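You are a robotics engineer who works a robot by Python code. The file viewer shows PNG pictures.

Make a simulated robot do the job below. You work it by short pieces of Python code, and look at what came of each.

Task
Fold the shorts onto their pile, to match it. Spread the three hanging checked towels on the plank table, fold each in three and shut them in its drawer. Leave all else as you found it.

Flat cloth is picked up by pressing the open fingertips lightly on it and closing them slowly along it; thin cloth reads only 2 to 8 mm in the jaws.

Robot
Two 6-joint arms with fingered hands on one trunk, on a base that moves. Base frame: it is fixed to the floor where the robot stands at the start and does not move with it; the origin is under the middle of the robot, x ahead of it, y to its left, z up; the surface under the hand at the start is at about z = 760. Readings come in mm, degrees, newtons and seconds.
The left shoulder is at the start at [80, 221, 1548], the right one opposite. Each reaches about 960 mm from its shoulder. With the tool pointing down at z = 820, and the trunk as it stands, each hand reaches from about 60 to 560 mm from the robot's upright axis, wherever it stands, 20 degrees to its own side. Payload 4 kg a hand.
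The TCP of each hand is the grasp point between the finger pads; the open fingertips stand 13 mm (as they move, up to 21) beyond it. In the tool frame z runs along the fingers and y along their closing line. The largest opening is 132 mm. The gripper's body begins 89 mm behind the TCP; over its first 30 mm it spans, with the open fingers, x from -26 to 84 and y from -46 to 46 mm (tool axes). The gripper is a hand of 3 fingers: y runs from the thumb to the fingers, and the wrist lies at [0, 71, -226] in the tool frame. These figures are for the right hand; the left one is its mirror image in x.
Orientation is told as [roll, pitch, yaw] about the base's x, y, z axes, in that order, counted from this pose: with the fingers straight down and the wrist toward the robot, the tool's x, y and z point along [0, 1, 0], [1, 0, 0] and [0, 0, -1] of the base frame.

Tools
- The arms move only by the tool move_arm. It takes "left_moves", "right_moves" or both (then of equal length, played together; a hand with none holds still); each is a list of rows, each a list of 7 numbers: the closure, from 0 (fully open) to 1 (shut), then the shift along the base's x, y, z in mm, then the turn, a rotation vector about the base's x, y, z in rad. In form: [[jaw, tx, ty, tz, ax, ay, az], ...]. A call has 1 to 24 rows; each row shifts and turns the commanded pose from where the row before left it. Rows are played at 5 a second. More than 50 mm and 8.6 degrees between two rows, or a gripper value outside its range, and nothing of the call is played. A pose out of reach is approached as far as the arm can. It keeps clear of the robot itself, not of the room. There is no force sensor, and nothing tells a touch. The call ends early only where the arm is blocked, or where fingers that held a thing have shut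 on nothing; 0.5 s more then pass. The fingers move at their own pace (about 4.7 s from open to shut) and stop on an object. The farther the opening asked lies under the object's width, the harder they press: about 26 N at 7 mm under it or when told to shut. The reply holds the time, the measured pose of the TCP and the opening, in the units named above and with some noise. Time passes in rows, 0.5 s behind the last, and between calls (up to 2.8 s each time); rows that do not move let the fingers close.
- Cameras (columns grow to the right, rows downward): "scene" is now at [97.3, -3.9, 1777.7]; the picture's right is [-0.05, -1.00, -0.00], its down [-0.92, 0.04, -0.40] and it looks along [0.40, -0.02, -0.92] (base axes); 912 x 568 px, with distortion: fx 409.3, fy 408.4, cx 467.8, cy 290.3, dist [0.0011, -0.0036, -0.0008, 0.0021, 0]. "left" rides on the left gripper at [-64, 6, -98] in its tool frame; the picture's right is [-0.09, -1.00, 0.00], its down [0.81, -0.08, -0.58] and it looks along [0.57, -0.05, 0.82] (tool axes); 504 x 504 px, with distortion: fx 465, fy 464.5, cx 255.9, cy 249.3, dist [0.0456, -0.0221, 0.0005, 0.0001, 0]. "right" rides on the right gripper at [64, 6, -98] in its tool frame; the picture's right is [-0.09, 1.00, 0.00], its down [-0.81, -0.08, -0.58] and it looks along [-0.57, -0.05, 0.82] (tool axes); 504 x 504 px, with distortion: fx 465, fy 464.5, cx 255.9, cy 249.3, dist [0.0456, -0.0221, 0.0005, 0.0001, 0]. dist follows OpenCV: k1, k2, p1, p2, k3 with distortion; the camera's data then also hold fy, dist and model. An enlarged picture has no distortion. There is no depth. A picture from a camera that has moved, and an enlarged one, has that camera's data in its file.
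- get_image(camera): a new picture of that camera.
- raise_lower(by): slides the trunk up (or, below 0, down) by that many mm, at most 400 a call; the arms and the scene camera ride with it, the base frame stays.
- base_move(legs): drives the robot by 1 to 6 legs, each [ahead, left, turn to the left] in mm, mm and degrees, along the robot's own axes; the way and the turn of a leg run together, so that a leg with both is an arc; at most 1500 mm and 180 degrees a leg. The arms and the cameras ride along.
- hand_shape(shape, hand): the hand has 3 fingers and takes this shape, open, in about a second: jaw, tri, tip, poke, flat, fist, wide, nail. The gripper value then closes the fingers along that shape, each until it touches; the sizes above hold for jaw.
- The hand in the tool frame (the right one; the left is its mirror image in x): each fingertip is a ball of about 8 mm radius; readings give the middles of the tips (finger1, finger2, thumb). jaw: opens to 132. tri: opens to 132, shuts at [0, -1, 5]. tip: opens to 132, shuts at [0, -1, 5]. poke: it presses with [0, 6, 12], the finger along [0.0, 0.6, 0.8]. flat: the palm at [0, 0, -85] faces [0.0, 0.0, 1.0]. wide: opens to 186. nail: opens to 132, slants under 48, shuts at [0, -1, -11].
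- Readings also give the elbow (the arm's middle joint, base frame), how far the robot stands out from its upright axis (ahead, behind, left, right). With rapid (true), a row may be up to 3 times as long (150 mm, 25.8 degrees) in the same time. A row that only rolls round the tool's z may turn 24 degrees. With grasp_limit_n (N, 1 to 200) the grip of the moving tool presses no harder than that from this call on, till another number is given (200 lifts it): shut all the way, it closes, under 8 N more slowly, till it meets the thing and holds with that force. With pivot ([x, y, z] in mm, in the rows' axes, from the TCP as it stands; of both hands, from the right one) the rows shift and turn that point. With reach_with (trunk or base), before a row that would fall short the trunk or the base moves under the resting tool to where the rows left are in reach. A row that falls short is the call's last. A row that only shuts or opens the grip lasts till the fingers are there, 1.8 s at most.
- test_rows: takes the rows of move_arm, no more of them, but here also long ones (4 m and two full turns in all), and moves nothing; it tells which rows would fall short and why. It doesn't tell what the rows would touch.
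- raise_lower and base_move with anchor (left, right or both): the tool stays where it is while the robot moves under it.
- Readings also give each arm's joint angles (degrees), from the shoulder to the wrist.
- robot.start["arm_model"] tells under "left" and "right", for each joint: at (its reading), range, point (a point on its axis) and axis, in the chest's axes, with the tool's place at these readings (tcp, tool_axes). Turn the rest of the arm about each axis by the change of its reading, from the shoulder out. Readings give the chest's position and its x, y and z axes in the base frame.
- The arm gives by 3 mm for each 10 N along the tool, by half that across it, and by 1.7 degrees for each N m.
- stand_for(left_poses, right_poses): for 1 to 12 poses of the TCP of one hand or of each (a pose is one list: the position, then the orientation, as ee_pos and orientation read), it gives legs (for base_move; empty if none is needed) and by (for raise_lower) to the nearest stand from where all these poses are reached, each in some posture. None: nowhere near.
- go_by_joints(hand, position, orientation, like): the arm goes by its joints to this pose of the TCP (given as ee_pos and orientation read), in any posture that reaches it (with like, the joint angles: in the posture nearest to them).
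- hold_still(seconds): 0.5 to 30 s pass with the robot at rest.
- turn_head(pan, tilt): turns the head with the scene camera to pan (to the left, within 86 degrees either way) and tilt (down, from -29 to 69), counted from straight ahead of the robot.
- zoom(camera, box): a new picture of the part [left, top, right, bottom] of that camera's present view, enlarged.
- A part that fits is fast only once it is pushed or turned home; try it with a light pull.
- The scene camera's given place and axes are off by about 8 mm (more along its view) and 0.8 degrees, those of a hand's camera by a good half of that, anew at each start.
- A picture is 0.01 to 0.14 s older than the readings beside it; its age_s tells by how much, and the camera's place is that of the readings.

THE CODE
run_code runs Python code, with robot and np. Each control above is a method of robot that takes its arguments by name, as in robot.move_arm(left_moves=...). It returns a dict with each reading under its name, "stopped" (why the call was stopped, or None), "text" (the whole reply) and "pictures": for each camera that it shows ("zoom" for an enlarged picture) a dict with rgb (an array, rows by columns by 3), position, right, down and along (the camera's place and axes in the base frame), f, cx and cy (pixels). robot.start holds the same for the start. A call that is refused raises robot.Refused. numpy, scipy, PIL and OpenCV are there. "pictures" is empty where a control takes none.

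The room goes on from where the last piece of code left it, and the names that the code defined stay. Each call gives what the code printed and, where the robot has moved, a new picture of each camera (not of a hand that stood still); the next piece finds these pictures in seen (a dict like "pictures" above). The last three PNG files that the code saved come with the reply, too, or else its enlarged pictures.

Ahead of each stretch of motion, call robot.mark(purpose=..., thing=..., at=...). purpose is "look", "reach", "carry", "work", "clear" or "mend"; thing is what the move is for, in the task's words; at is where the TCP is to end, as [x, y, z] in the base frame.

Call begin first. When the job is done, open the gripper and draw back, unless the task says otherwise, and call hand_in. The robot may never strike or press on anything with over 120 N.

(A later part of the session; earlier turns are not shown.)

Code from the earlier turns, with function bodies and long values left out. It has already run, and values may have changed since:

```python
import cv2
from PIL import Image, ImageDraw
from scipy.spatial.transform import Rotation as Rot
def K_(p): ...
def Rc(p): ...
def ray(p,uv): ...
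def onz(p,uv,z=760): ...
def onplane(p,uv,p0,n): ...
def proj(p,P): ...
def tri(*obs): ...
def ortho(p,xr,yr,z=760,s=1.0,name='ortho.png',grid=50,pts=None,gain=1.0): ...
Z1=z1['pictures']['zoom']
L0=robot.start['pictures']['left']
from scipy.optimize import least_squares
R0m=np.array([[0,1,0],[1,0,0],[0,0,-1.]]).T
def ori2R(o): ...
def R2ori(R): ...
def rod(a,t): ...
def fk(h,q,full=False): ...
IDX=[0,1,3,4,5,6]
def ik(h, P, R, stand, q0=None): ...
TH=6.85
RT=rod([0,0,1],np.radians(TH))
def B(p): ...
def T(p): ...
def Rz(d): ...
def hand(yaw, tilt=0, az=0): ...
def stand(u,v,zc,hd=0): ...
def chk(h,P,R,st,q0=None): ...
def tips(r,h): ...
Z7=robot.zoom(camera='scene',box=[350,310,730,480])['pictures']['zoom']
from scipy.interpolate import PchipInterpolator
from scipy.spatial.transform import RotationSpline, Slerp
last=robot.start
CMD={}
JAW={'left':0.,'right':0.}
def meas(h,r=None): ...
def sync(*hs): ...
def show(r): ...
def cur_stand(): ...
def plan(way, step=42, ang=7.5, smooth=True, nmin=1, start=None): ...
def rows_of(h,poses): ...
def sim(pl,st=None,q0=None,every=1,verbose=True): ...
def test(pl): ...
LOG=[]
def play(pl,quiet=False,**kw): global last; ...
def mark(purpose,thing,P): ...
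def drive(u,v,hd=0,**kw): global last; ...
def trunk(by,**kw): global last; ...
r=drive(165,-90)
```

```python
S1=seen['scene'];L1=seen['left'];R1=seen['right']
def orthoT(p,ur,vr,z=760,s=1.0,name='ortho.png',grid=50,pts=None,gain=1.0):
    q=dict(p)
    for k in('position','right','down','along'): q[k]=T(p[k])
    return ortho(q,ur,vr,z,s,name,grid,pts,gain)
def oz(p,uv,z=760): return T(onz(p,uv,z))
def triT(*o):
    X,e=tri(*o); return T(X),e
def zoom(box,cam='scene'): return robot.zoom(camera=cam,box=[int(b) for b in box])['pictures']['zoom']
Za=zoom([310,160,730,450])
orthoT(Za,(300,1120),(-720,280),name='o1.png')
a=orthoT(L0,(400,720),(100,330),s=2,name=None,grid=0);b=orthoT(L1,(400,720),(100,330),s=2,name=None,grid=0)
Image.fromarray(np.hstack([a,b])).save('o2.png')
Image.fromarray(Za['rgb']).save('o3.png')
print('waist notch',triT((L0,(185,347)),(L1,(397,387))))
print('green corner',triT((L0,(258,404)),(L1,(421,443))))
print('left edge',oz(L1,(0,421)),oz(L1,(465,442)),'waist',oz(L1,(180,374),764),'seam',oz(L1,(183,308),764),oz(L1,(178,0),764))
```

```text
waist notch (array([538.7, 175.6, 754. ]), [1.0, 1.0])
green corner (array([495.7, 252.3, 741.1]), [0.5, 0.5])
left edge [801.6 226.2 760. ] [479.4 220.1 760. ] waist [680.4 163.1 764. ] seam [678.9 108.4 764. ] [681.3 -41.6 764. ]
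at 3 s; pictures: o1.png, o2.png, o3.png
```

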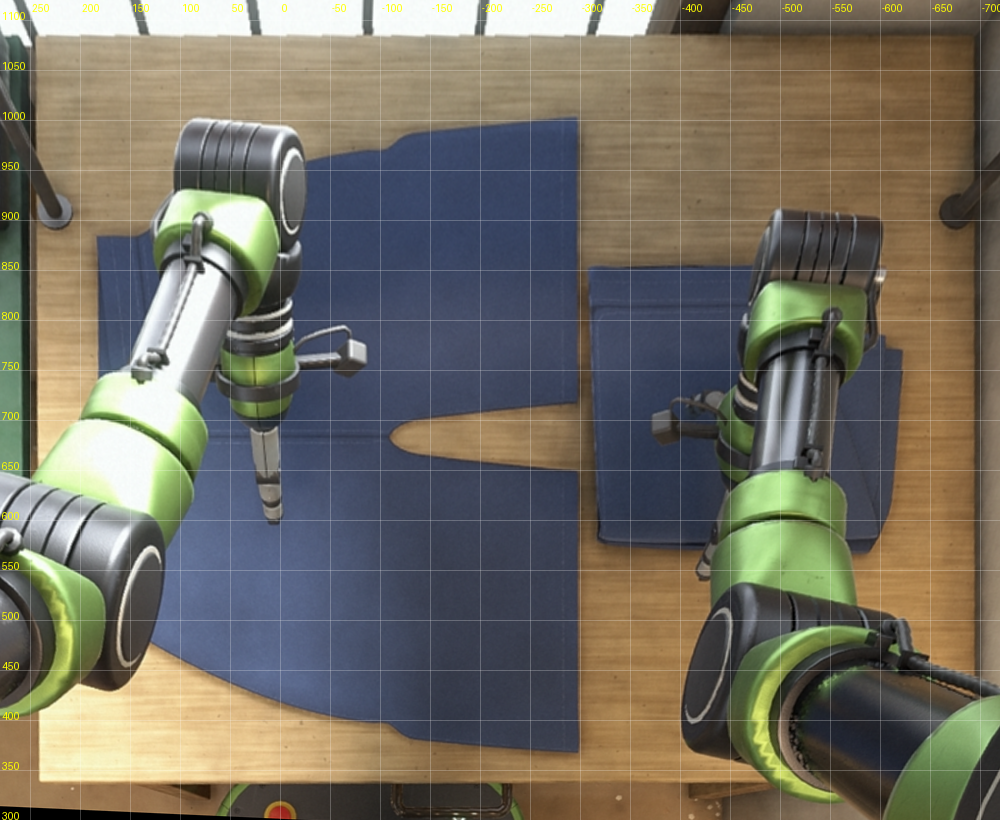

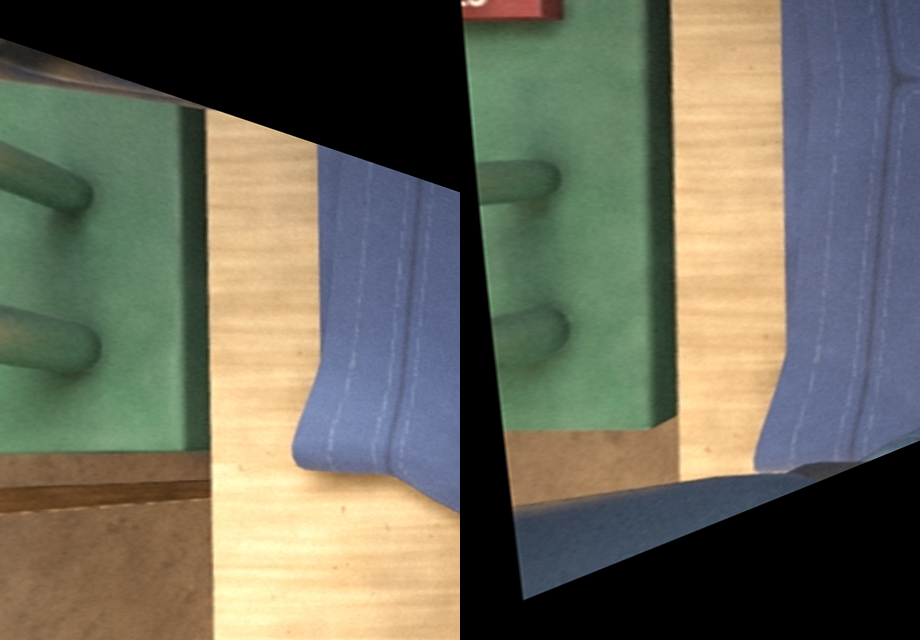

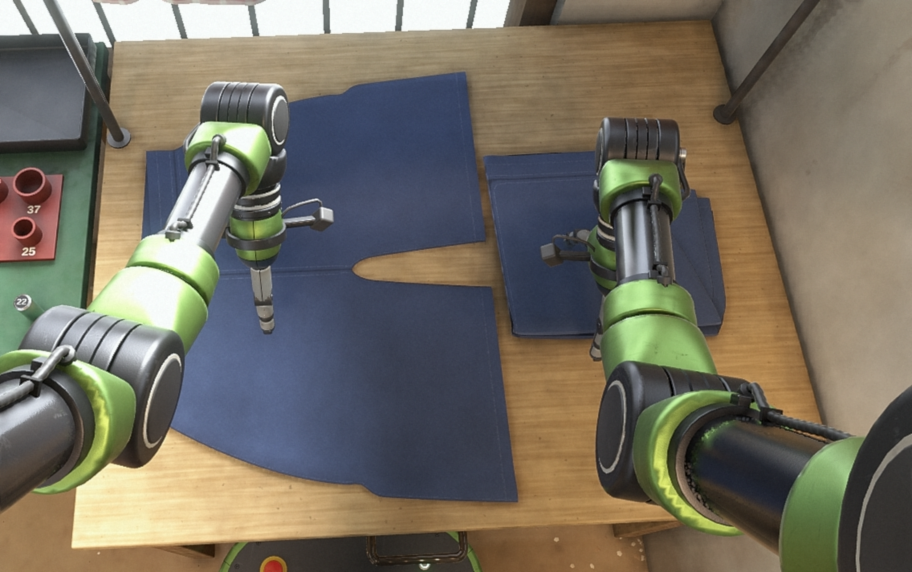

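```python
g60=1-60/132
p1=plan({'right':[((740,-290,870),hand(-85,36),g60)],'left':[((730,110,860),hand(72,28,-15),g60)]})
res=sim(p1,every=4)
st=(*cur_stand()[:3],1310)
s1={h:p1[h][-1] for h in p1}
p2=plan({'right':[((955,-258,815),hand(-90,33),g60)],'left':[((850,135,815),hand(75,22,-15),g60)]},start=s1)
p2={h:[s1[h]]+p2[h] for h in p2}
p2['right'].append((np.array([975,-250,778.]),hand(-90,32),g60));p2['left'].append((np.array([860,135,778.]),hand(75,22,-15),g60))
sim(p2,st,{h:res[h][0] for h in res},every=2)
test(p1)
# table height from wood texture seen twice by the left camera
def ncc(pa,pb,ur,vr,zs,s=2):
    out=[]
    for z in zs:
        a=orthoT(pa,ur,vr,z,s,None,0).astype(np.float32).mean(2);b=orthoT(pb,ur,vr,z,s,None,0).astype(np.float32).mean(2)
        a=cv2.GaussianBlur(a,(0,0),1)-cv2.GaussianBlur(a,(0,0),8);b=cv2.GaussianBlur(b,(0,0),1)-cv2.GaussianBlur(b,(0,0),8)
        out.append(round(float((a*b).sum()/np.sqrt((a*a).sum()*(b*b).sum())),2))
    return dict(zip(zs,out))
print(ncc(L0,L1,(500,630),(192,216),range(744,768,2)))
print(ncc(Z1,Za,(930,1060),(-640,-330),range(740,785,4),s=1))
```

```text
right 0 [ 613. -397.  839.] q [  13.   12.   63.   -3. -113.   -8.] e 0 jump 6 elb [ 359. -337. 1190.] wr [ 671. -411. 1067.]
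right 4 [ 655. -361.  850.] q [  15.   10.   68.   20. -106.   12.] e 0 jump 5 elb [ 345. -337. 1186.] wr [ 659. -424. 1077.]
right 8 [ 698. -326.  860.] q [ 14.   5.  73.  38. -89.  30.] e 0 jump 5 elb [ 316. -328. 1179.] wr [ 633. -408. 1072.]
right 12 [ 740. -290.  870.] q [  8.   1.  75.  51. -63.  45.] e 0 jump 8 elb [ 289. -316. 1174.] wr [ 609. -359. 1056.]
left 0 [655.   5. 858.] q [ -13.   20.   55.   14. -111.   19.] e 0 jump 3 elb [ 404.   94. 1209.] wr [ 716.   19. 1085.]
left 4 [680.  40. 858.] q [  -4.   15.   62.   26. -104.   28.] e 0 jump 3 elb [ 379.  123. 1196.] wr [ 704.  101. 1085.]
left 8 [705.  75. 859.] q [  4.  11.  67.  36. -93.  35.] e 0 jump 3 elb [ 352.  140. 1187.] wr [ 678.  165. 1077.]
left 12 [730. 110. 860.] q [ 11.   7.  69.  47. -79.  40.] e 0 jump 4 elb [ 329.  147. 1181.] wr [ 646.  206. 1061.]
right 0 [ 740. -290.  870.] q [  8.   1. 115.  44. -91.  75.] e 0 jump 40 elb [ 290. -316.  936.] wr [ 609. -359. 1056.]
right 2 [ 812. -279.  852.] q [  5.  11. 101.  43. -85.  75.] e 0 jump 8 elb [ 352. -319.  949.] wr [ 682. -348. 1039.]
right 4 [ 883. -269.  833.] q [  3.  21.  83.  43. -78.  73.] e 0 jump 9 elb [ 415. -319.  975.] wr [ 756. -338. 1022.]
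right 6 [ 955. -258.  815.] q [  2.  34.  59.  45. -69.  69.] e 0 jump 13 elb [ 485. -317. 1021.] wr [ 829. -327. 1004.]
right 7 [ 975. -250.  778.] q [  1.  41.  42.  48. -61.  61.] e 0 jump 18 elb [ 518. -314. 1052.] wr [ 852. -319.  969.]
left 0 [730. 110. 860.] q [  11.    7.  109.   49. -107.   70.] e 0 jump 41 elb [328. 147. 943.] wr [ 646.  206. 1061.]
left 2 [770. 118. 845.] q [  10.   13.   99.   48. -105.   69.] e 0 jump 5 elb [366. 154. 954.] wr [ 692.  213. 1049.]
left 4 [810. 127. 830.] q [  10.   20.   88.   46. -102.   68.] e 0 jump 6 elb [405. 160. 970.] wr [ 738.  220. 1037.]
left 6 [850. 135. 815.] q [ 10.  27.  74.  45. -99.  65.] e 0 jump 7 elb [446. 167. 994.] wr [ 783.  227. 1024.]
left 7 [860. 135. 778.] q [ 10.  29.  66.  45. -94.  60.] e 0 jump 9 elb [455. 168. 999.] wr [793. 227. 987.]
every row is in reach
left fingertips at the last pose, as now bent (base frame): [[738.0, 267.0, 863.0], [717.0, 271.0, 852.0], [699.0, 123.0, 855.0]]
right fingertips at the last pose, as now bent (base frame): [[795.0, -270.0, 878.0], [776.0, -274.0, 864.0], [757.0, -126.0, 864.0]]
{744: -0.09, 746: 0.02, 748: 0.44, 750: 0.66, 752: 0.4, 754: -0.07, 756: -0.29, 758: -0.29, 760: -0.19, 762: -0.01, 764: 0.05, 766: -0.08}
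{740: 0.14, 744: 0.33, 748: 0.53, 752: 0.72, 756: 0.86, 760: 0.93, 764: 0.92, 768: 0.82, 772: 0.66, 776: 0.49, 780: 0.31, 784: 0.17}
at 3 s; pictures: scene
```

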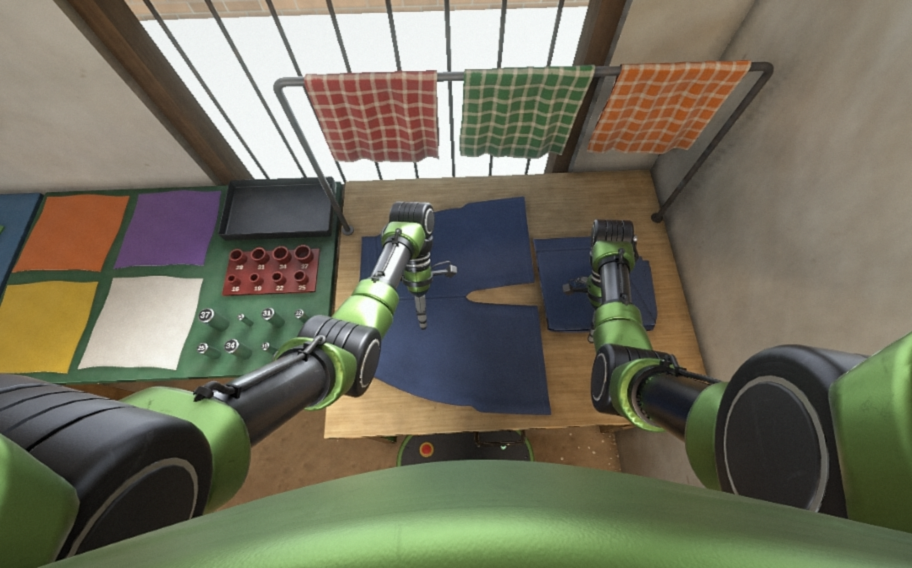

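```python
mark('reach','shorts',(955,-258,815))
play(p1)
V1={c:robot.get_image(camera=c)['pictures'][c] for c in('left','right')}
trunk(-238,anchor='both')
p2=plan({'right':[((958,-256,812),hand(-90,33),g60)],'left':[((850,135,812),hand(75,22,-15),g60)]})
play(p2)
```

```text
t 6.6 stopped None | stand [168.1 -89.4] -0.0 chest 1547.8
  left P [729.3 110.  859.8] err [-0.7 -0.  -0.2] rot 0.3 gap 59.7 q [ 10.   7.   0.  69.  47. -80.  40.]
     tips [[-12.1, 38.7, 4.5], [12.8, 38.5, 4.5], [0.4, -39.6, 4.7]] z [862.4 850.8 854.5]
  right P [ 739.3 -289.8  870.6] err [-0.7  0.2  0.6] rot 0.3 gap 59.7 q [  8.   1.   0.  76.  51. -63.  45.]
     tips [[11.5, 38.5, 4.8], [-11.6, 39.4, 4.5], [0.9, -38.2, 4.3]] z [875.4 862.2 865.7]
t 10.5 stopped None | stand [168.1 -89.4] -0.0 chest 1311.6
  left P [729.6 110.5 861.6] err [0. 0. 0.] rot 0.0 gap 59.7 q [  11.    7.    0.  109.   49. -107.   70.]
     tips [[-12.1, 38.7, 4.5], [12.8, 38.5, 4.5], [0.4, -39.6, 4.7]] z [864.2 852.6 856.3]
  right P [ 739.5 -289.3  872. ] err [0. 0. 0.] rot 0.0 gap 59.7 q [  8.   1.   0. 116.  44. -91.  75.]
     tips [[11.5, 38.5, 4.8], [-11.6, 39.4, 4.5], [0.9, -38.2, 4.3]] z [876.7 863.5 867.2]
t 12.3 stopped None | stand [168.1 -89.4] -0.0 chest 1311.6
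  left P [849.5 135.  810.3] err [-0.5  0.  -1.7] rot 0.3 gap 59.7 q [ 10.  27.   0.  74.  46. -98.  65.]
     tips [[-12.1, 38.7, 4.5], [12.8, 38.5, 4.5], [0.4, -39.6, 4.7]] z [810.6 801.2 805.9]
  right P [ 958.  -256.5  811.4] err [ 0.  -0.5 -0.6] rot 0.3 gap 59.7 q [  2.  34.   0.  59.  44. -68.  69.]
     tips [[11.5, 38.5, 4.8], [-11.6, 39.4, 4.5], [0.9, -38.2, 4.3]] z [813.9 801.5 808.1]
at 12 s; pictures: scene, right, left
```

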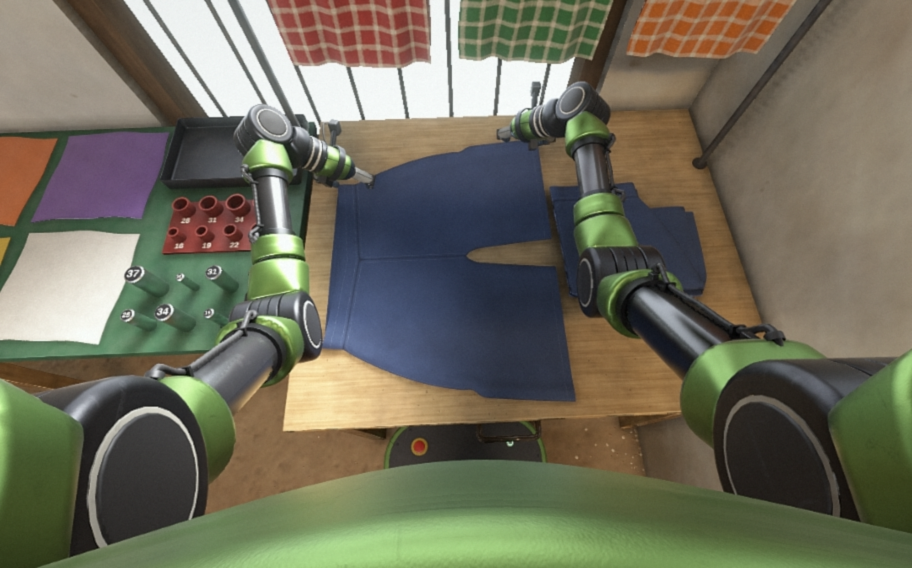

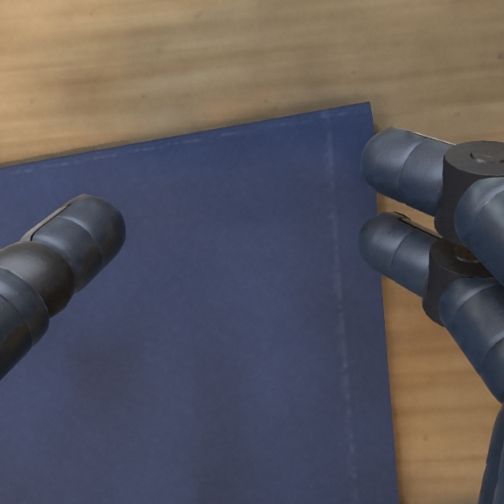

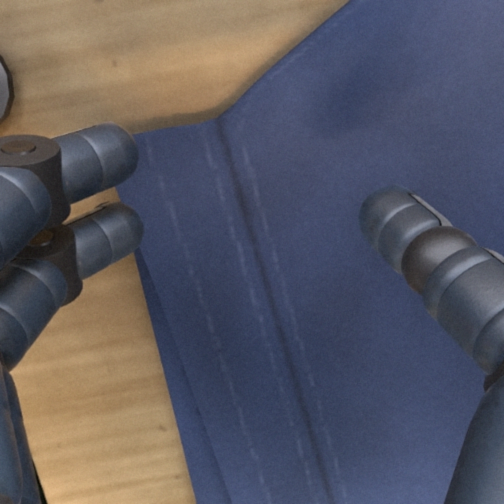

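```python
V2=dict(seen)
ims=[]
for h in('right','left'):
    p=V2[h]; tp=tips(last,h); uv=proj(p,tp); I=Image.fromarray(p['rgb']).resize((1008,1008),Image.BICUBIC); d=ImageDraw.Draw(I)
    for q,t in zip(uv,tp):
        rr=8*465/np.linalg.norm(t-p['position'])*2; q=(q+.5)*2; d.ellipse([q[0]-rr,q[1]-rr,q[0]+rr,q[1]+rr],outline=(255,0,0))
    ims.append(np.array(I)[150:650]); print(h,uv)
Image.fromarray(np.vstack(ims)).save('o1.png')
Image.fromarray(np.hstack([V1['right']['rgb'],V1['left']['rgb']])).save('o2.png')
for z in(750,755,760,765):
    print(z,'hem',oz(V2['right'],(370,101),z),'scene',oz(Za,(465,72),z),oz(Z1,(412,77),z),'| waist',oz(V2['left'],(217,119),z))
Zb=zoom([270,100,730,440])
orthoT(Zb,(300,1120),(-720,280),name='o3.png')
print(ncc(Za,Zb,(930,1060),(-640,-480),range(744,775,2),s=1))
print(ncc(Z1,Zb,(930,1060),(-640,-480),range(744,775,2),s=1))
```

```text
right [[408.4 172.4]
 [403.8 251. ]
 [107.3 234.8]]
left [[100.3 174.4]
 [110.3 258.5]
 [407.2 242.7]]
750 hem [1004.6 -300.9  750. ] scene [1009.3 -298.8  750. ] [1011.9 -301.7  750. ] | waist [883.  141.4 750. ]
755 hem [1003.3 -299.8  755. ] scene [1005.6 -297.8  755. ] [1007.4 -300.3  755. ] | waist [882.7 141.3 755. ]
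760 hem [1002.  -298.7  760. ] scene [1002.  -296.8  760. ] [1003.  -298.9  760. ] | waist [882.5 141.1 760. ]
765 hem [1000.7 -297.6  765. ] scene [ 998.4 -295.8  765. ] [ 998.5 -297.5  765. ] | waist [882.2 140.9 765. ]
{744: 0.4, 746: 0.44, 748: 0.47, 750: 0.49, 752: 0.48, 754: 0.45, 756: 0.41, 758: 0.36, 760: 0.3, 762: 0.24, 764: 0.18, 766: 0.13, 768: 0.09, 770: 0.04, 772: 0.02, 774: -0.01}
{744: 0.38, 746: 0.36, 748: 0.36, 750: 0.36, 752: 0.35, 754: 0.32, 756: 0.31, 758: 0.29, 760: 0.27, 762: 0.25, 764: 0.25, 766: 0.25, 768: 0.25, 770: 0.25, 772: 0.26, 774: 0.25}
at 12 s; pictures: o1.png, o2.png, o3.png
```

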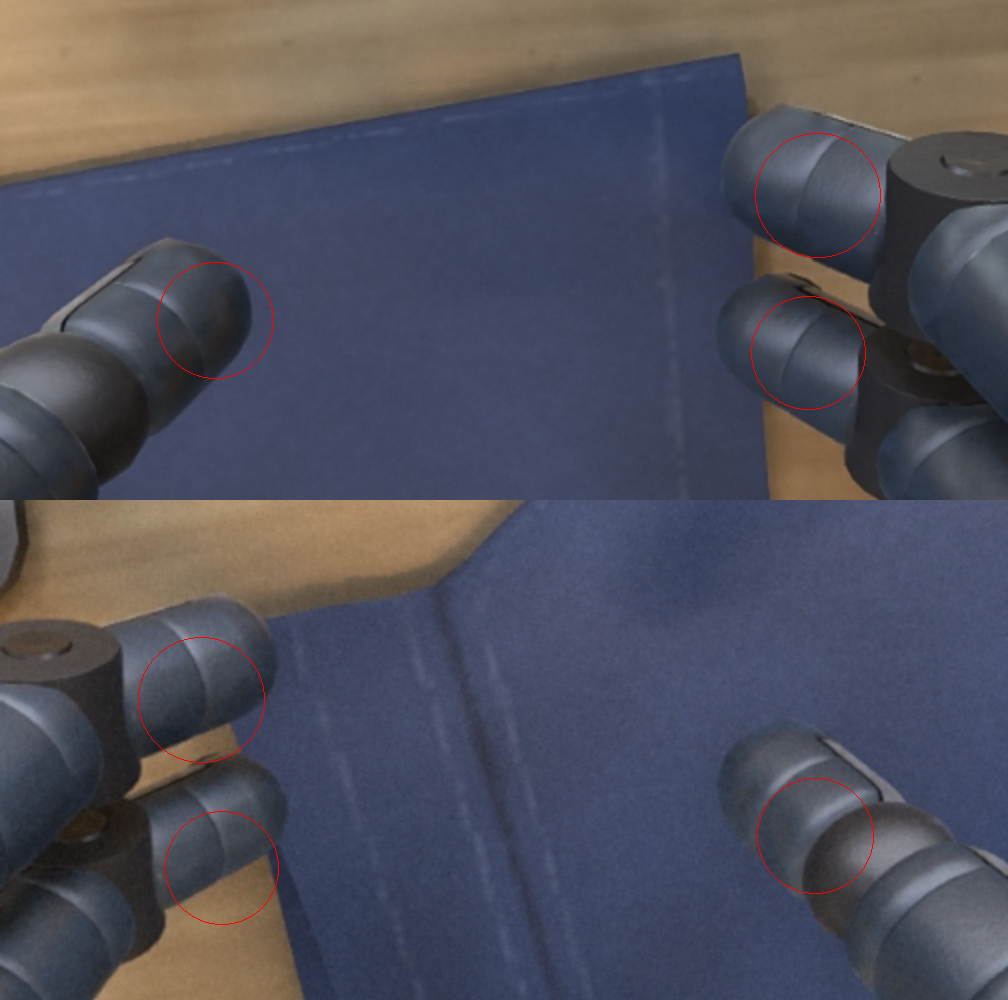

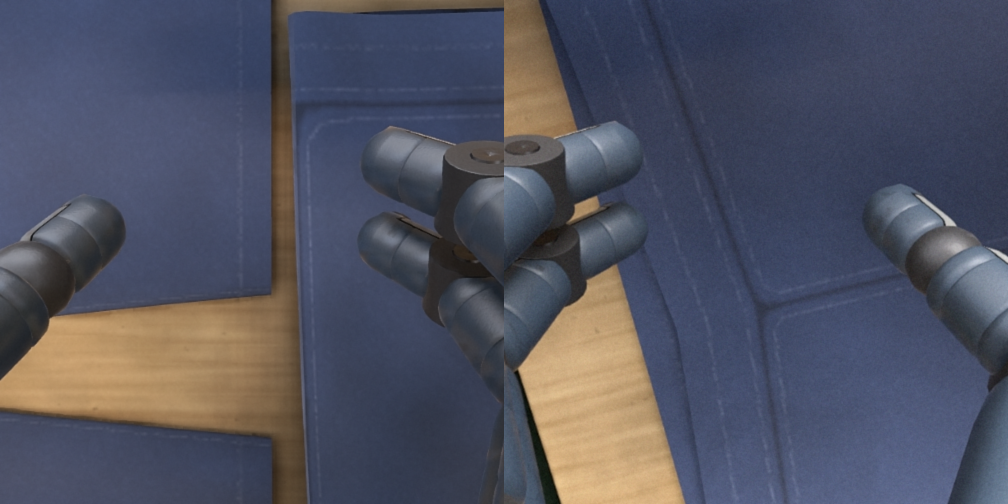

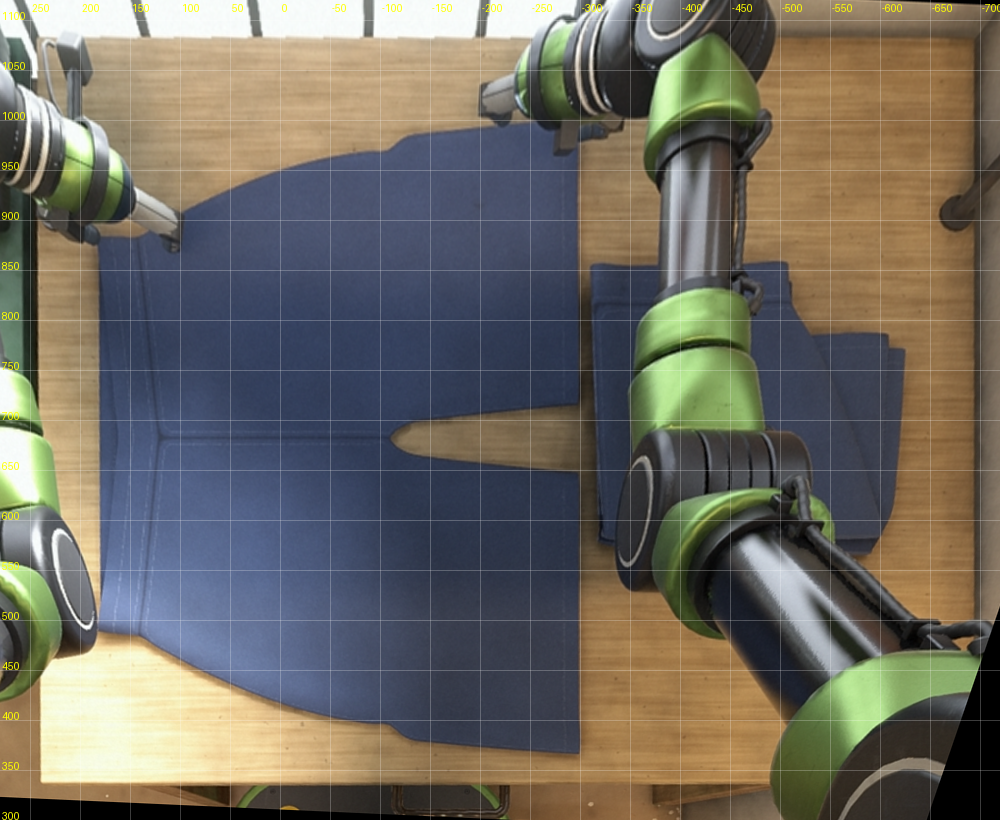

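```python
def corr(p,x):
    q=dict(p); R=Rc(p); q['position']=np.array(p['position'],float)+R.T@x[:3]
    R2=Rot.from_rotvec(np.radians(x[3:6])).as_matrix()@R
    q['right'],q['down'],q['along']=R2; return q
def tool_pts(r,h,loc): return np.array(r[h+'_ee_pos'])+np.array(loc)@ori2R(r[h+'_orientation']).T
loc=[[12,38.5,4.6],[-12,38.5,4.6],[0,-39,4.5]]
KN=[] # known points: cam,pic,uv,P,sigma px
for P,uv in zip(tool_pts(last,'right',loc),[(392,163),(387,243),(96.5,225)]): KN.append(('right',V2['right'],uv,P,2))
for P,uv in zip(tool_pts(last,'left',loc),[(107,155),(115,233),(389,217)]): KN.append(('left',V2['left'],uv,P,2))
KN.append(('scene',Z1,(231.5,455),tips(robot.start,'left')[2],1.5))
OB={ # name: (height above table or None, observations)
'hemFo':(3,[('right',V2['right'],(370,101)),('scene',Za,(465,72)),('scene',Z1,(412,77))]),
'hemFi':(3,[('right',V1['right'],(271,293)),('scene',Za,(485,240)),('scene',Z1,(453,236))]),
'hemNi':(3,[('right',V1['right'],(271,438)),('scene',Za,(491,287)),('scene',Z1,(466,279))]),
'seam':(4,[('left',L1,(183,308)),('left',V1['left'],(258,310))]),
'notch':(4,[('left',L0,(185,347)),('left',L1,(397,387))]),
'tFL':(0,[('scene',Z1,(50,82)),('scene',Za,(113,42))]),
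'tFR':(0,[('scene',Z1,(649,5)),('scene',Za,(712,20))]),
'hemNo':(3,[('scene',Z1,(517,474)),('scene',Za,(517,501))]),
'pile':(None,[('right',V1['right'],(289,14)),('scene',Za,(484,157)),('scene',Z1,(443,153))]),
}
uvb=lambda P,z=760:tuple(proj(Zb,B([*P,z]))[0])
OB['seam'][1].append(('scene',Zb,uvb((682,120))))
OB['hemNo'][1].append(('scene',Zb,uvb((367.5,-299))))
OB['hemFi'][1].append(('scene',Zb,uvb((717,-298))))
OB['tFL'][1].append(('scene',Zb,uvb((1081.5,240))))
cams=['scene','left','right']
def ba():
    names=list(OB); X0=np.concatenate([tri(*[(o[1],o[2]) for o in OB[n][1]])[0] for n in names])
    def f(x):
        C={c:x[6*i:6*i+6] for i,c in enumerate(cams)}; zt=x[18]; X=x[19:].reshape(-1,3); r=[]
        r+=list(C['scene']/[4,4,7,.5,.5,.5])
        for h in('left','right'): r+=list(C[h]/[3,3,4,.3,.3,.3])
        for c,p,uv,P,s in KN: r+=list((proj(corr(p,C[c]),P)[0]-uv)/s)
        for n,P in zip(names,X):
            if OB[n][0] is not None: r.append((P[2]-zt-OB[n][0])/1.5)
            for c,p,uv in OB[n][1]: r+=list((proj(corr(p,C[c]),P)[0]-uv)/(1.2 if c=='scene' else 2.5))
        return np.array(r)
    s=least_squares(f,np.r_[np.zeros(18),758,X0]); cov=np.linalg.inv(s.jac.T@s.jac)
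    print('cost',s.cost,'table',s.x[18],'+-',np.sqrt(cov[18,18]))
    for n,P in zip(names,s.x[19:].reshape(-1,3)): print(n,T(P))
    return {c:s.x[6*i:6*i+6] for i,c in enumerate(cams)}
CAL=ba(); print({c:np.round(v,2).tolist() for c,v in CAL.items()})
print('waist kink',oz(corr(V2['left'],CAL['left']),(217,119),763),'edge',oz(corr(V2['left'],CAL['left']),(120,200),763),oz(corr(V2['left'],CAL['left']),(135,134),763))
```

```text
cost 1461.4243338978629 table 768.3400381780775 +- 1.860740572088481
hemFo [ 996.9 -299.5  771.6]
hemFi [ 713.8 -299.9  771.1]
hemNi [ 645.3 -300.9  770.3]
seam [677.1 117.  772.2]
notch [535.8 175.7 773.5]
tFL [1076.4  240.6  768.2]
tFR [1084.7 -701.5  768.3]
hemNo [ 364.9 -301.8  771.4]
pile [ 828.3 -306.1  803.5]
{'scene': [-1.09, -1.71, -10.12, 0.07, -0.24, 0.3], 'left': [3.74, 4.79, -22.38, 0.94, 0.25, 0.04], 'right': [2.92, 2.51, -2.79, 0.13, -0.07, 0.22]}
waist kink [880.5 140.2 763. ] edge [856.9 183.6 763. ] [880.4 171.9 763. ]
at 12 s; pictures: none, as the robot has not moved
```

```python
for n in OB:
    print(n,[np.round(oz(o[1],o[2],763)[:2]).tolist() for o in OB[n][1]])
for k in('position','right','down','along'): print(k,V1['left'][k],V2['left'][k])
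for c,p,uv,P,s in KN: print(c,proj(corr(p,CAL[c]),P)[0]-uv)
```

```text
hemFo [[1001.0, -298.0], [1000.0, -296.0], [1000.0, -298.0]]
hemFi [[716.0, -297.0], [717.0, -296.0], [715.0, -296.0], [715.0, -297.0]]
hemNi [[647.0, -297.0], [647.0, -296.0], [646.0, -298.0]]
seam [[679.0, 109.0], [687.0, 117.0], [680.0, 119.0]]
notch [[537.0, 168.0], [544.0, 163.0]]
tFL [[1081.0, 241.0], [1081.0, 245.0], [1078.0, 239.0]]
tFR [[1081.0, -696.0], [1081.0, -695.0]]
hemNo [[368.0, -297.0], [368.0, -297.0], [367.0, -298.0]]
pile [[851.0, -306.0], [850.0, -309.0], [855.0, -313.0]]
position [723.5 197.4 975.7] [851.2 238.7 924.4]
right [-0.1 -1.   0. ] [-0.1 -1.   0. ]
down [-1.   0.1  0.1] [-1.   0.1  0.2]
along [-0.1 -0.  -1. ] [-0.2 -0.  -1. ]
right [ 0.9 -1. ]
right [-1.3 -0.5]
right [0.8 1.7]
left [15.6 77. ]
left [  1.  -70.5]
left [-16.6   2.8]
scene [-0.2  1.6]
at 12 s; pictures: none, as the robot has not moved
```

```python
a,b=KN[3],KN[4]; KN[3]=(a[0],a[1],a[2],b[3],2); KN[4]=(b[0],b[1],b[2],a[3],2)
CAL=ba(); print({c:np.round(v,2).tolist() for c,v in CAL.items()})
cl=lambda p:corr(p,CAL['left']); cr=lambda p:corr(p,CAL['right']); cs=lambda p:corr(p,CAL['scene'])
print('waist kink',oz(cl(V2['left']),(217,119),763),'edge',oz(cl(V2['left']),(120,200),763),oz(cl(V2['left']),(135,134),763))
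print(ncc(cl(L0),cl(L1),(500,630),(192,216),range(750,768,1)))
print(ncc(cs(Z1),cs(Za),(930,1060),(-640,-330),range(750,775,2),s=1))
```

```text
cost 13.29102894397224 table 762.0382664969075 +- 1.8499377958024117
hemFo [ 998.5 -300.7  765.2]
hemFi [ 714.  -300.2  765.3]
hemNi [ 644.5 -301.   765.1]
seam [678.3 117.8 765.5]
notch [537.2 176.1 766. ]
tFL [1078.7  241.1  762. ]
tFR [1085.5 -702.9  762.1]
hemNo [ 364.9 -301.9  765.1]
pile [ 832.4 -307.1  794.1]
{'scene': [-1.22, -0.65, -6.76, 0.11, -0.24, 0.23], 'left': [1.32, 6.22, -8.86, 0.19, -0.07, -0.16], 'right': [2.98, 2.55, -2.19, 0.07, -0.07, 0.19]}
waist kink [878.1 140.9 763. ] edge [856.2 181.1 763. ] [878.  170.3 763. ]
{750: 0.65, 751: 0.47, 752: -0.04, 753: -0.13, 754: -0.12, 755: -0.09, 756: -0.07, 757: -0.04, 758: 0.05, 759: 0.24, 760: 0.51, 761: 0.69, 762: 0.7, 763: 0.58, 764: 0.34, 765: 0.09, 766: -0.11, 767: -0.24}
{750: 0.57, 752: 0.67, 754: 0.76, 756: 0.83, 758: 0.88, 760: 0.92, 762: 0.94, 764: 0.94, 766: 0.91, 768: 0.87, 770: 0.81, 772: 0.74, 774: 0.64}
at 12 s; pictures: none, as the robot has not moved
```

```python
ZT=762.
def jaw(g): return float(np.clip(1-g/132,0,1))
def tiploc(g): 
    y=g/2+8.6; return np.array([[12,y,4.6],[-12,y,4.6],[0,-y,4.5]])
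def pinch_pose(R,g,xy,z,fix='thumb',cap=10):
    # level the lower finger with the thumb; z = height of the balls' undersides; xy = place of thumb / fingers / middle
    L=tiploc(g); w=L@R.T; lo=int(np.argmin(w[:2,2])); d=w[lo]-w[2]
    a=np.clip(np.arctan2(d[2],np.linalg.norm(d[:2])),-np.radians(cap),np.radians(cap))
    y=R[:,1].copy(); y[2]=0; y/=np.linalg.norm(y); ax=np.cross([0,0,1],y)
    R2=rod(ax,a)@R; w=L@R2.T
    ref={'thumb':w[2],'fingers':w[:2].mean(0),'mid':(w[2]+w[:2].mean(0))/2}[fix]
    zz=(w[lo,2]+w[2,2])/2
    return np.array([xy[0]-ref[0],xy[1]-ref[1],z+8-zz]),R2,jaw(g)
RR=hand(-90,30); RL=hand(80,20,-10)
thR=(981,-221); thL=(851,103)
a=pinch_pose(RR,52,thR,763.5); b=pinch_pose(RL,52,thL,763.5)
for q in(a,b): print(q[0],q[0]+tiploc(52)@q[1].T)
up=lambda q,d:(q[0]+np.array([0,0,d]),q[1],q[2])
mark('reach','shorts',a[0])
pl=plan({'right':[up(a,12),a],'left':[up(b,12),b]},step=14)
sim(pl,every=10)
play(pl)
```

```text
[ 978.8 -255.1  778.4] [[ 991.4 -289.4  783.4]
 [ 970.7 -290.5  771.5]
 [ 981.  -221.   771.5]]
[855.4 137.  777.8] [[852.  173.2 771.5]
 [874.1 168.8 779.7]
 [851.  103.  771.5]]
right 0 [ 972. -255.  803.] q [  1.  39.  50.  43. -66.  67.] e 0 jump 10 elb [ 510. -313. 1045.] wr [ 851. -317.  998.]
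right 2 [ 979. -255.  778.] q [ -0.  43.  38.  42. -61.  64.] e 0 jump 4 elb [ 530. -308. 1066.] wr [ 863. -307.  979.]
left 0 [854. 136. 803.] q [  9.  27.  73.  43. -96.  66.] e 0 jump 3 elb [447. 164. 995.] wr [ 786.  219. 1015.]
left 2 [855. 137. 778.] q [  8.  27.  69.  41. -91.  67.] e 0 jump 2 elb [446. 160. 994.] wr [786. 209. 994.]
t 13.6 stopped None | stand [168.1 -89.4] -0.0 chest 1311.7
  left P [855.1 137.4 778. ] err [-0.3  0.4  0.2] rot 0.3 gap 52.1 q [  8.  26.   0.  70.  40. -91.  67.]
     tips [[-12.1, 34.4, 4.1], [11.4, 33.7, 5.1], [-0.2, -35.4, 4.2]] z [780.5 771.5 771.9]
  right P [ 979.1 -255.6  777.7] err [ 0.4 -0.5 -0.7] rot 0.5 gap 52.1 q [ -0.  42.   0.  40.  41. -61.  64.]
     tips [[12.0, 33.5, 5.4], [-11.7, 33.6, 5.5], [0.1, -35.1, 3.5]] z [782.1 770.1 771.6]
at 14 s; pictures: scene, right, left
```

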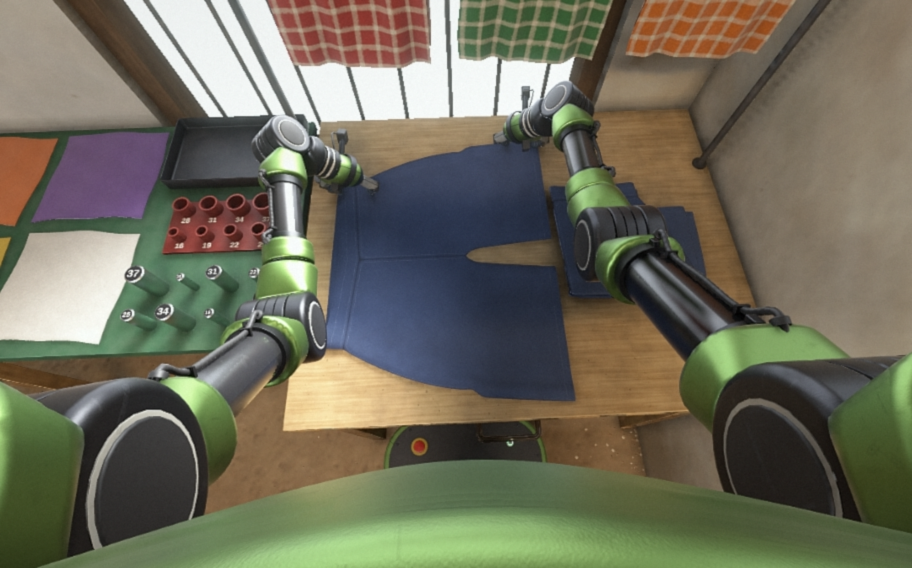

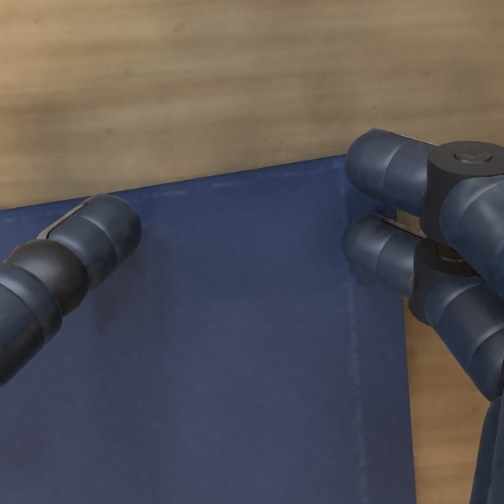

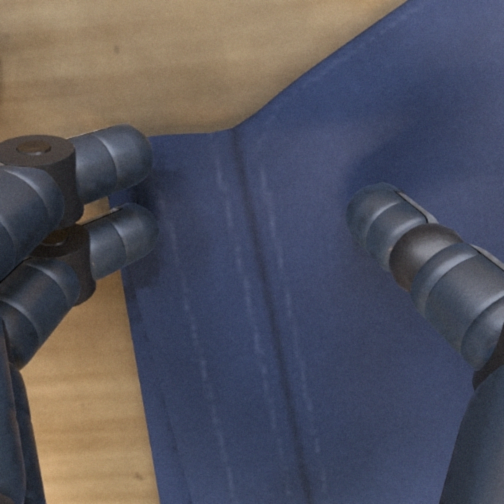

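```python
V3=dict(seen)
play({'right':[up(a,-3)],'left':[up(b,-3)]})
V4={c:robot.get_image(camera=c)['pictures'][c] for c in('left','right')}
Image.fromarray(np.vstack([np.hstack([V3[h]['rgb'][60:400],V4[h]['rgb'][60:400]]) for h in('right','left')])).save('o1.png')
```

```text
t 14.4 stopped None | stand [168.1 -89.4] -0.0 chest 1311.8
  left P [855.2 137.1 777.7] err [-0.3  0.1  2.9] rot 0.4 gap 52.1 q [  8.  27.   0.  70.  40. -91.  67.]
     tips [[-12.1, 34.4, 4.1], [12.1, 34.1, 4.8], [0.1, -35.1, 4.0]] z [780.3 771.2 771.7]
  right P [ 979.3 -255.4  777.6] err [ 0.6 -0.3  2.2] rot 0.5 gap 51.9 q [ -0.  43.   0.  39.  42. -61.  64.]
     tips [[12.0, 33.5, 5.4], [-12.1, 33.8, 5.2], [0.1, -35.1, 3.5]] z [782.  770.  771.6]
at 14 s; pictures: scene, o1.png
```

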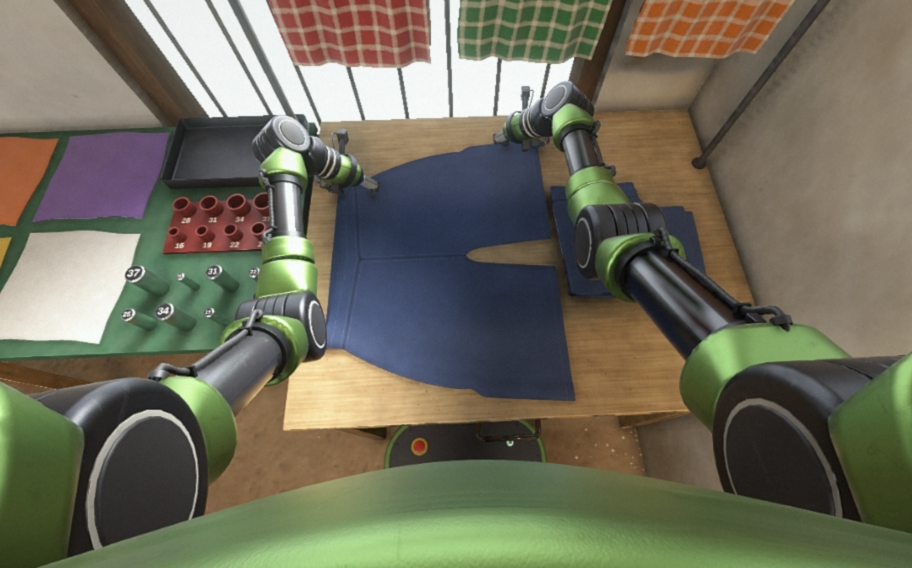

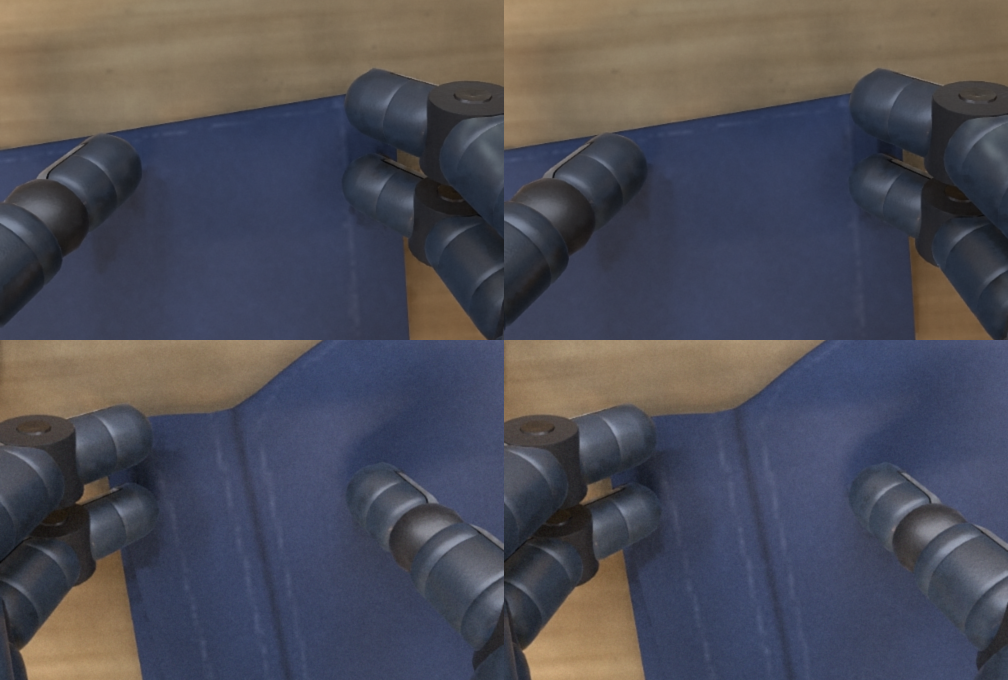

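```python
def closing(R,g0,xy,z,fix='thumb',dg=4.6,cap=10,zend=None):
    gs=list(np.linspace(g0,4,int(np.ceil((g0-4)/dg))+1))[1:]
    zs=np.linspace(z,z if zend is None else zend,len(gs))
    out=[pinch_pose(R,g,xy,zz,fix,cap) for g,zz in zip(gs,zs)]
    e=out[-1]; out+= [(e[0],e[1],1.0)]
    return out
mark('reach','shorts',(979,-232,776))
play({'right':closing(RR,52,thR,761),'left':closing(RL,52,thL,761)})
zoom([290,110,420,220])
```

```text
t 17.8 stopped None | stand [168.1 -89.4] -0.0 chest 1311.7
  left P [851.2 113.4 776.6] err [0.  0.6 1.4] rot 0.4 gap 7.0 q [  3.  24.   0.  74.  33. -89.  70.]
     tips [[-11.7, 3.2, 1.0], [12.3, 9.0, 3.0], [0.4, -0.6, -2.2]] z [780.2 771.3 778.4]
  right P [ 979.1 -231.3  776.9] err [ 0.3 -0.6  1.1] rot 0.3 gap 2.9 q [ -4.  43.   0.  39.  34. -59.  69.]
     tips [[12.0, 3.2, 2.2], [-12.6, 2.8, 2.0], [0.4, 0.6, -1.6]] z [781.5 769.5 778.6]
at 18 s; pictures: scene, right, left, 032_zoom.png
```

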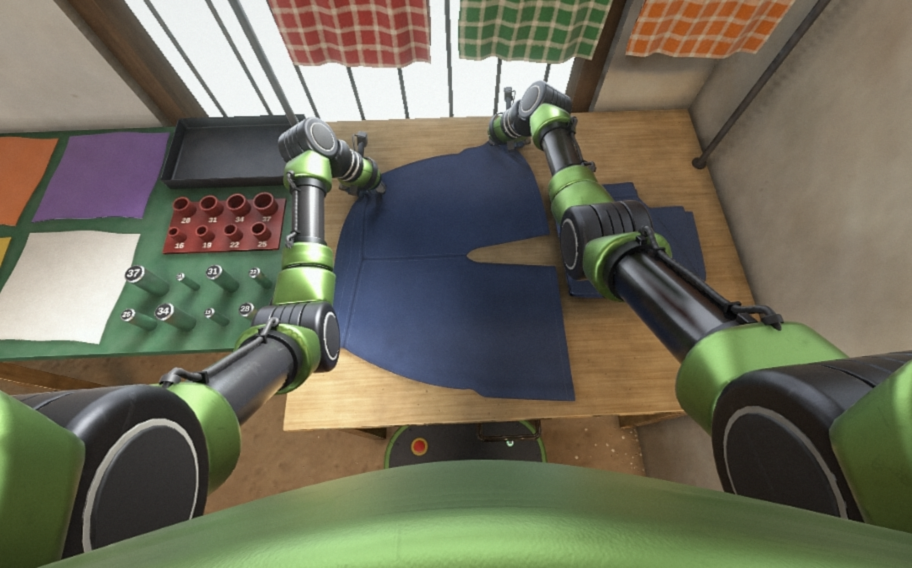

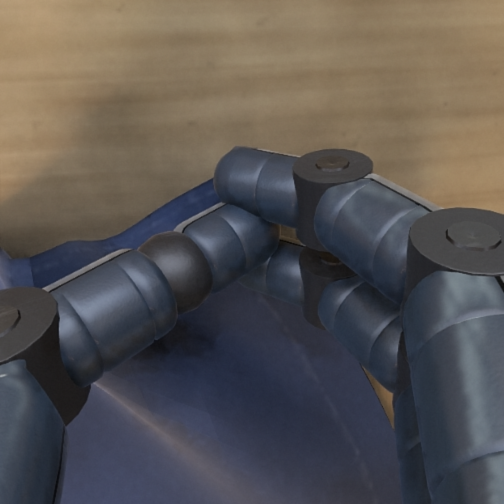

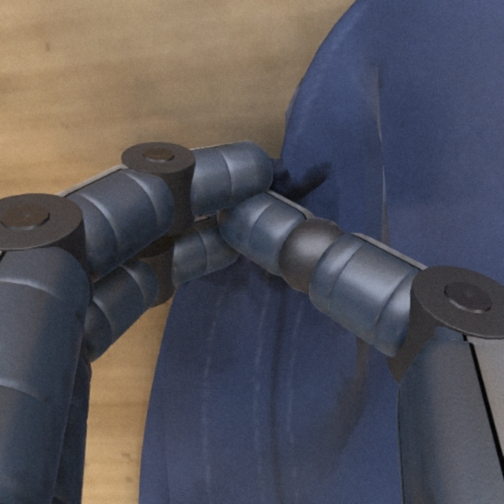

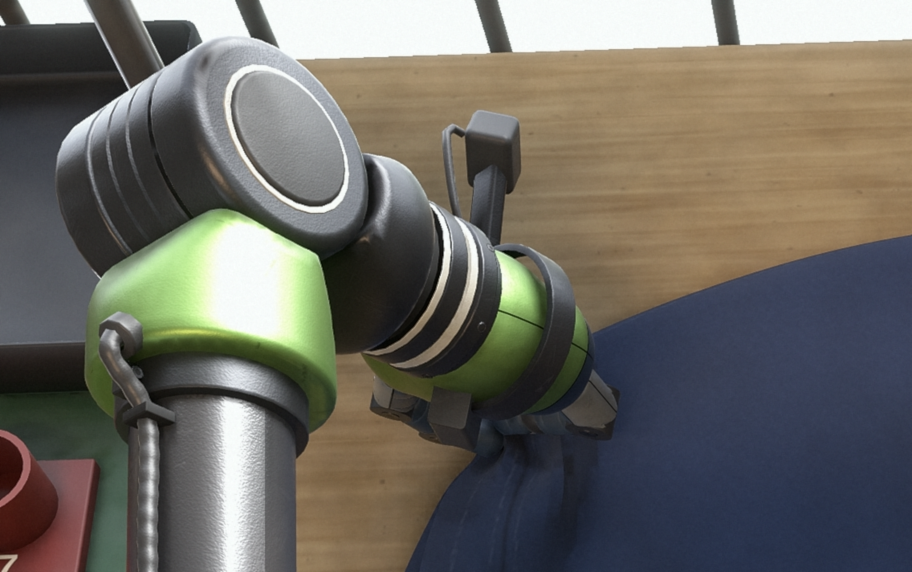

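```python
mark('work','shorts',(955,-240,806))
e={h:CMD[h] for h in CMD}
play(plan({'right':[(e['right'][0]+[-18,-8,32],e['right'][1],1)],'left':[(e['left'][0]+[-16,8,30],e['left'][1],1)]},step=12))
zoom([440,80,600,200]);zoom([290,110,420,220])
```

```text
t 19.3 stopped stopped in row 4 (right hand): the held thing left the tool; the commanded pose is now the measured one | stand [168.1 -89.4] -0.0 chest 1311.6
  left P [835.3 121.2 804.2] err [ 0.2  0.4 -1. ] rot 0.2 gap 2.1 q [  4.  22.   0.  82.  34. -94.  73.]
     tips [[-11.3, 3.1, 1.6], [12.5, 3.5, 3.2], [0.1, 1.3, -1.8]] z [807.1 797.6 806.1]
  right P [ 960.4 -239.4  806.4] err [-0.3 -0.6 -1.4] rot 0.2 gap 0.0 q [ -4.  37.   0.  56.  32. -68.  74.]
     tips [[11.8, 4.4, 5.1], [-12.1, 3.7, 5.0], [0.6, -2.3, 3.5]] z [808.6 796.8 803.3]
time: 19.3
left_ee_pos: [814.9, 220.0, 804.2]
left_orientation: [-20.1, -10.1, 87.0]
left_finger_gap: 2.1
left_shape: jaw
left_fingertips: [[-11.3, 3.1, 1.6], [12.5, 3.5, 3.2], [0.1, 1.3, -1.8]]
left_joint angles: [4.0, 22.1, 0.0, 82.4, 33.8, -94.2, 72.8]
left_elbow: [401.0, 191.0, 979.0]
right_ee_pos: [982.1, -123.1, 806.4]
right_orientation: [30.0, -10.2, -83.2]
right_finger_gap: 0.0
right_shape: jaw
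right_fingertips: [[11.8, 4.4, 5.1], [-12.1, 3.7, 5.0], [0.6, -2.3, 3.5]]
right_joint angles: [-3.5, 37.0, 0.0, 55.8, 31.9, -67.7, 74.5]
right_elbow: [533.0, -234.0, 1035.0]
left joints allow a turn about the tool's z of: [50.0, -90.0]
right joints allow a turn about the tool's z of: [70.0, -70.0]
trunk travel left (down, up): [-564.0, 276.0]
robot x, y, heading: [177.6, -68.7, 6.8]
stands out: [820.0, 290.0, 310.0, 300.0]
chest position: [179.9, -70.2, 1311.6]
chest axes: [[0.9927, 0.1208, -0.0034], [-0.1208, 0.9927, -0.0002], [0.0033, 0.0006, 1.0]]
head pan, tilt: [-2.7, 66.5]
stopped in row 4 (right hand): the held thing left the tool; the commanded pose is now the measured one
Traceback (most recent call last):
  File "code17", line 4, in <module>
    play(plan({'right':[(e['right'][0]+[-18,-8,32],e['right'][1],1)],'left':[(e['left'][0]+[-16,8,30],e['left'][1],1)]},step=12))
    ~~~~^^^^^^^^^^^^^^^^^^^^^^^^^^^^^^^^^^^^^^^^^^^^^^^^^^^^^^^^^^^^^^^^^^^^^^^^^^^^^^^^^^^^^^^^^^^^^^^^^^^^^^^^^^^^^^^^^^^^^^^^^
  File "code5", line 75, in play
    show(r); print(r['text']); raise RuntimeError('move fell short')
                               ^^^^^^^^^^^^^^^^^^^^^^^^^^^^^^^^^^^^^
RuntimeError: move fell short
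at 19 s; pictures: scene, right, left
```

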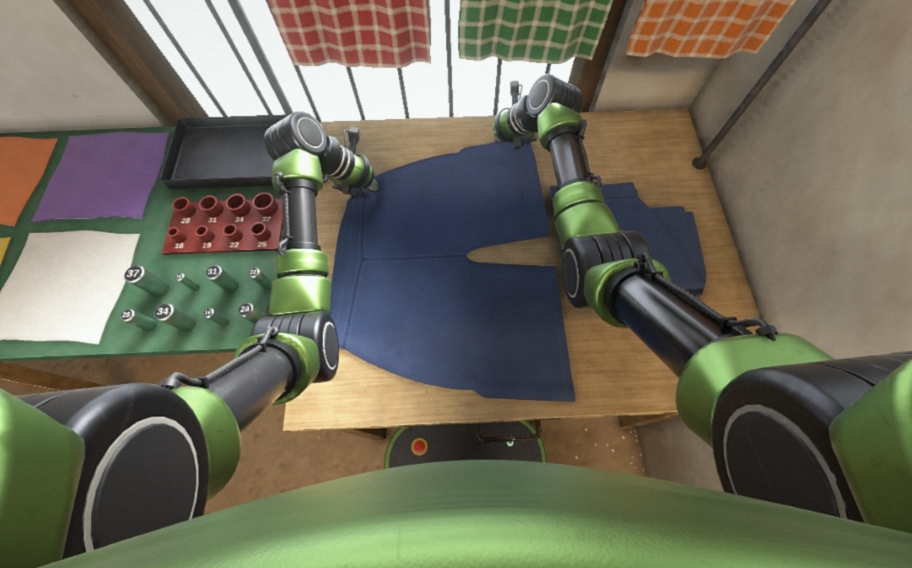

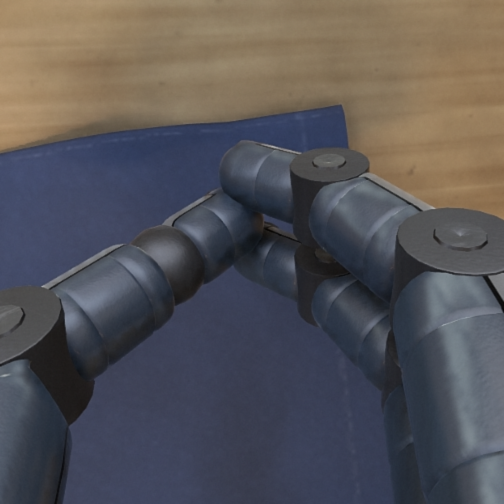

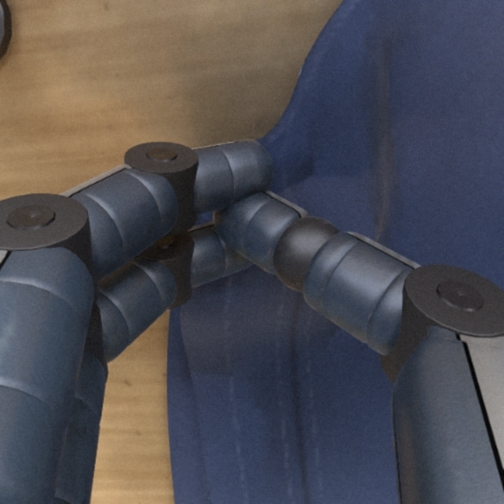

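```python
sync()
zoom([290,130,410,230]);zoom([130,90,380,340],'left');zoom([440,90,600,200])
```

```text
at 19 s; pictures: 036_zoom.png, 037_zoom.png, 038_zoom.png
```

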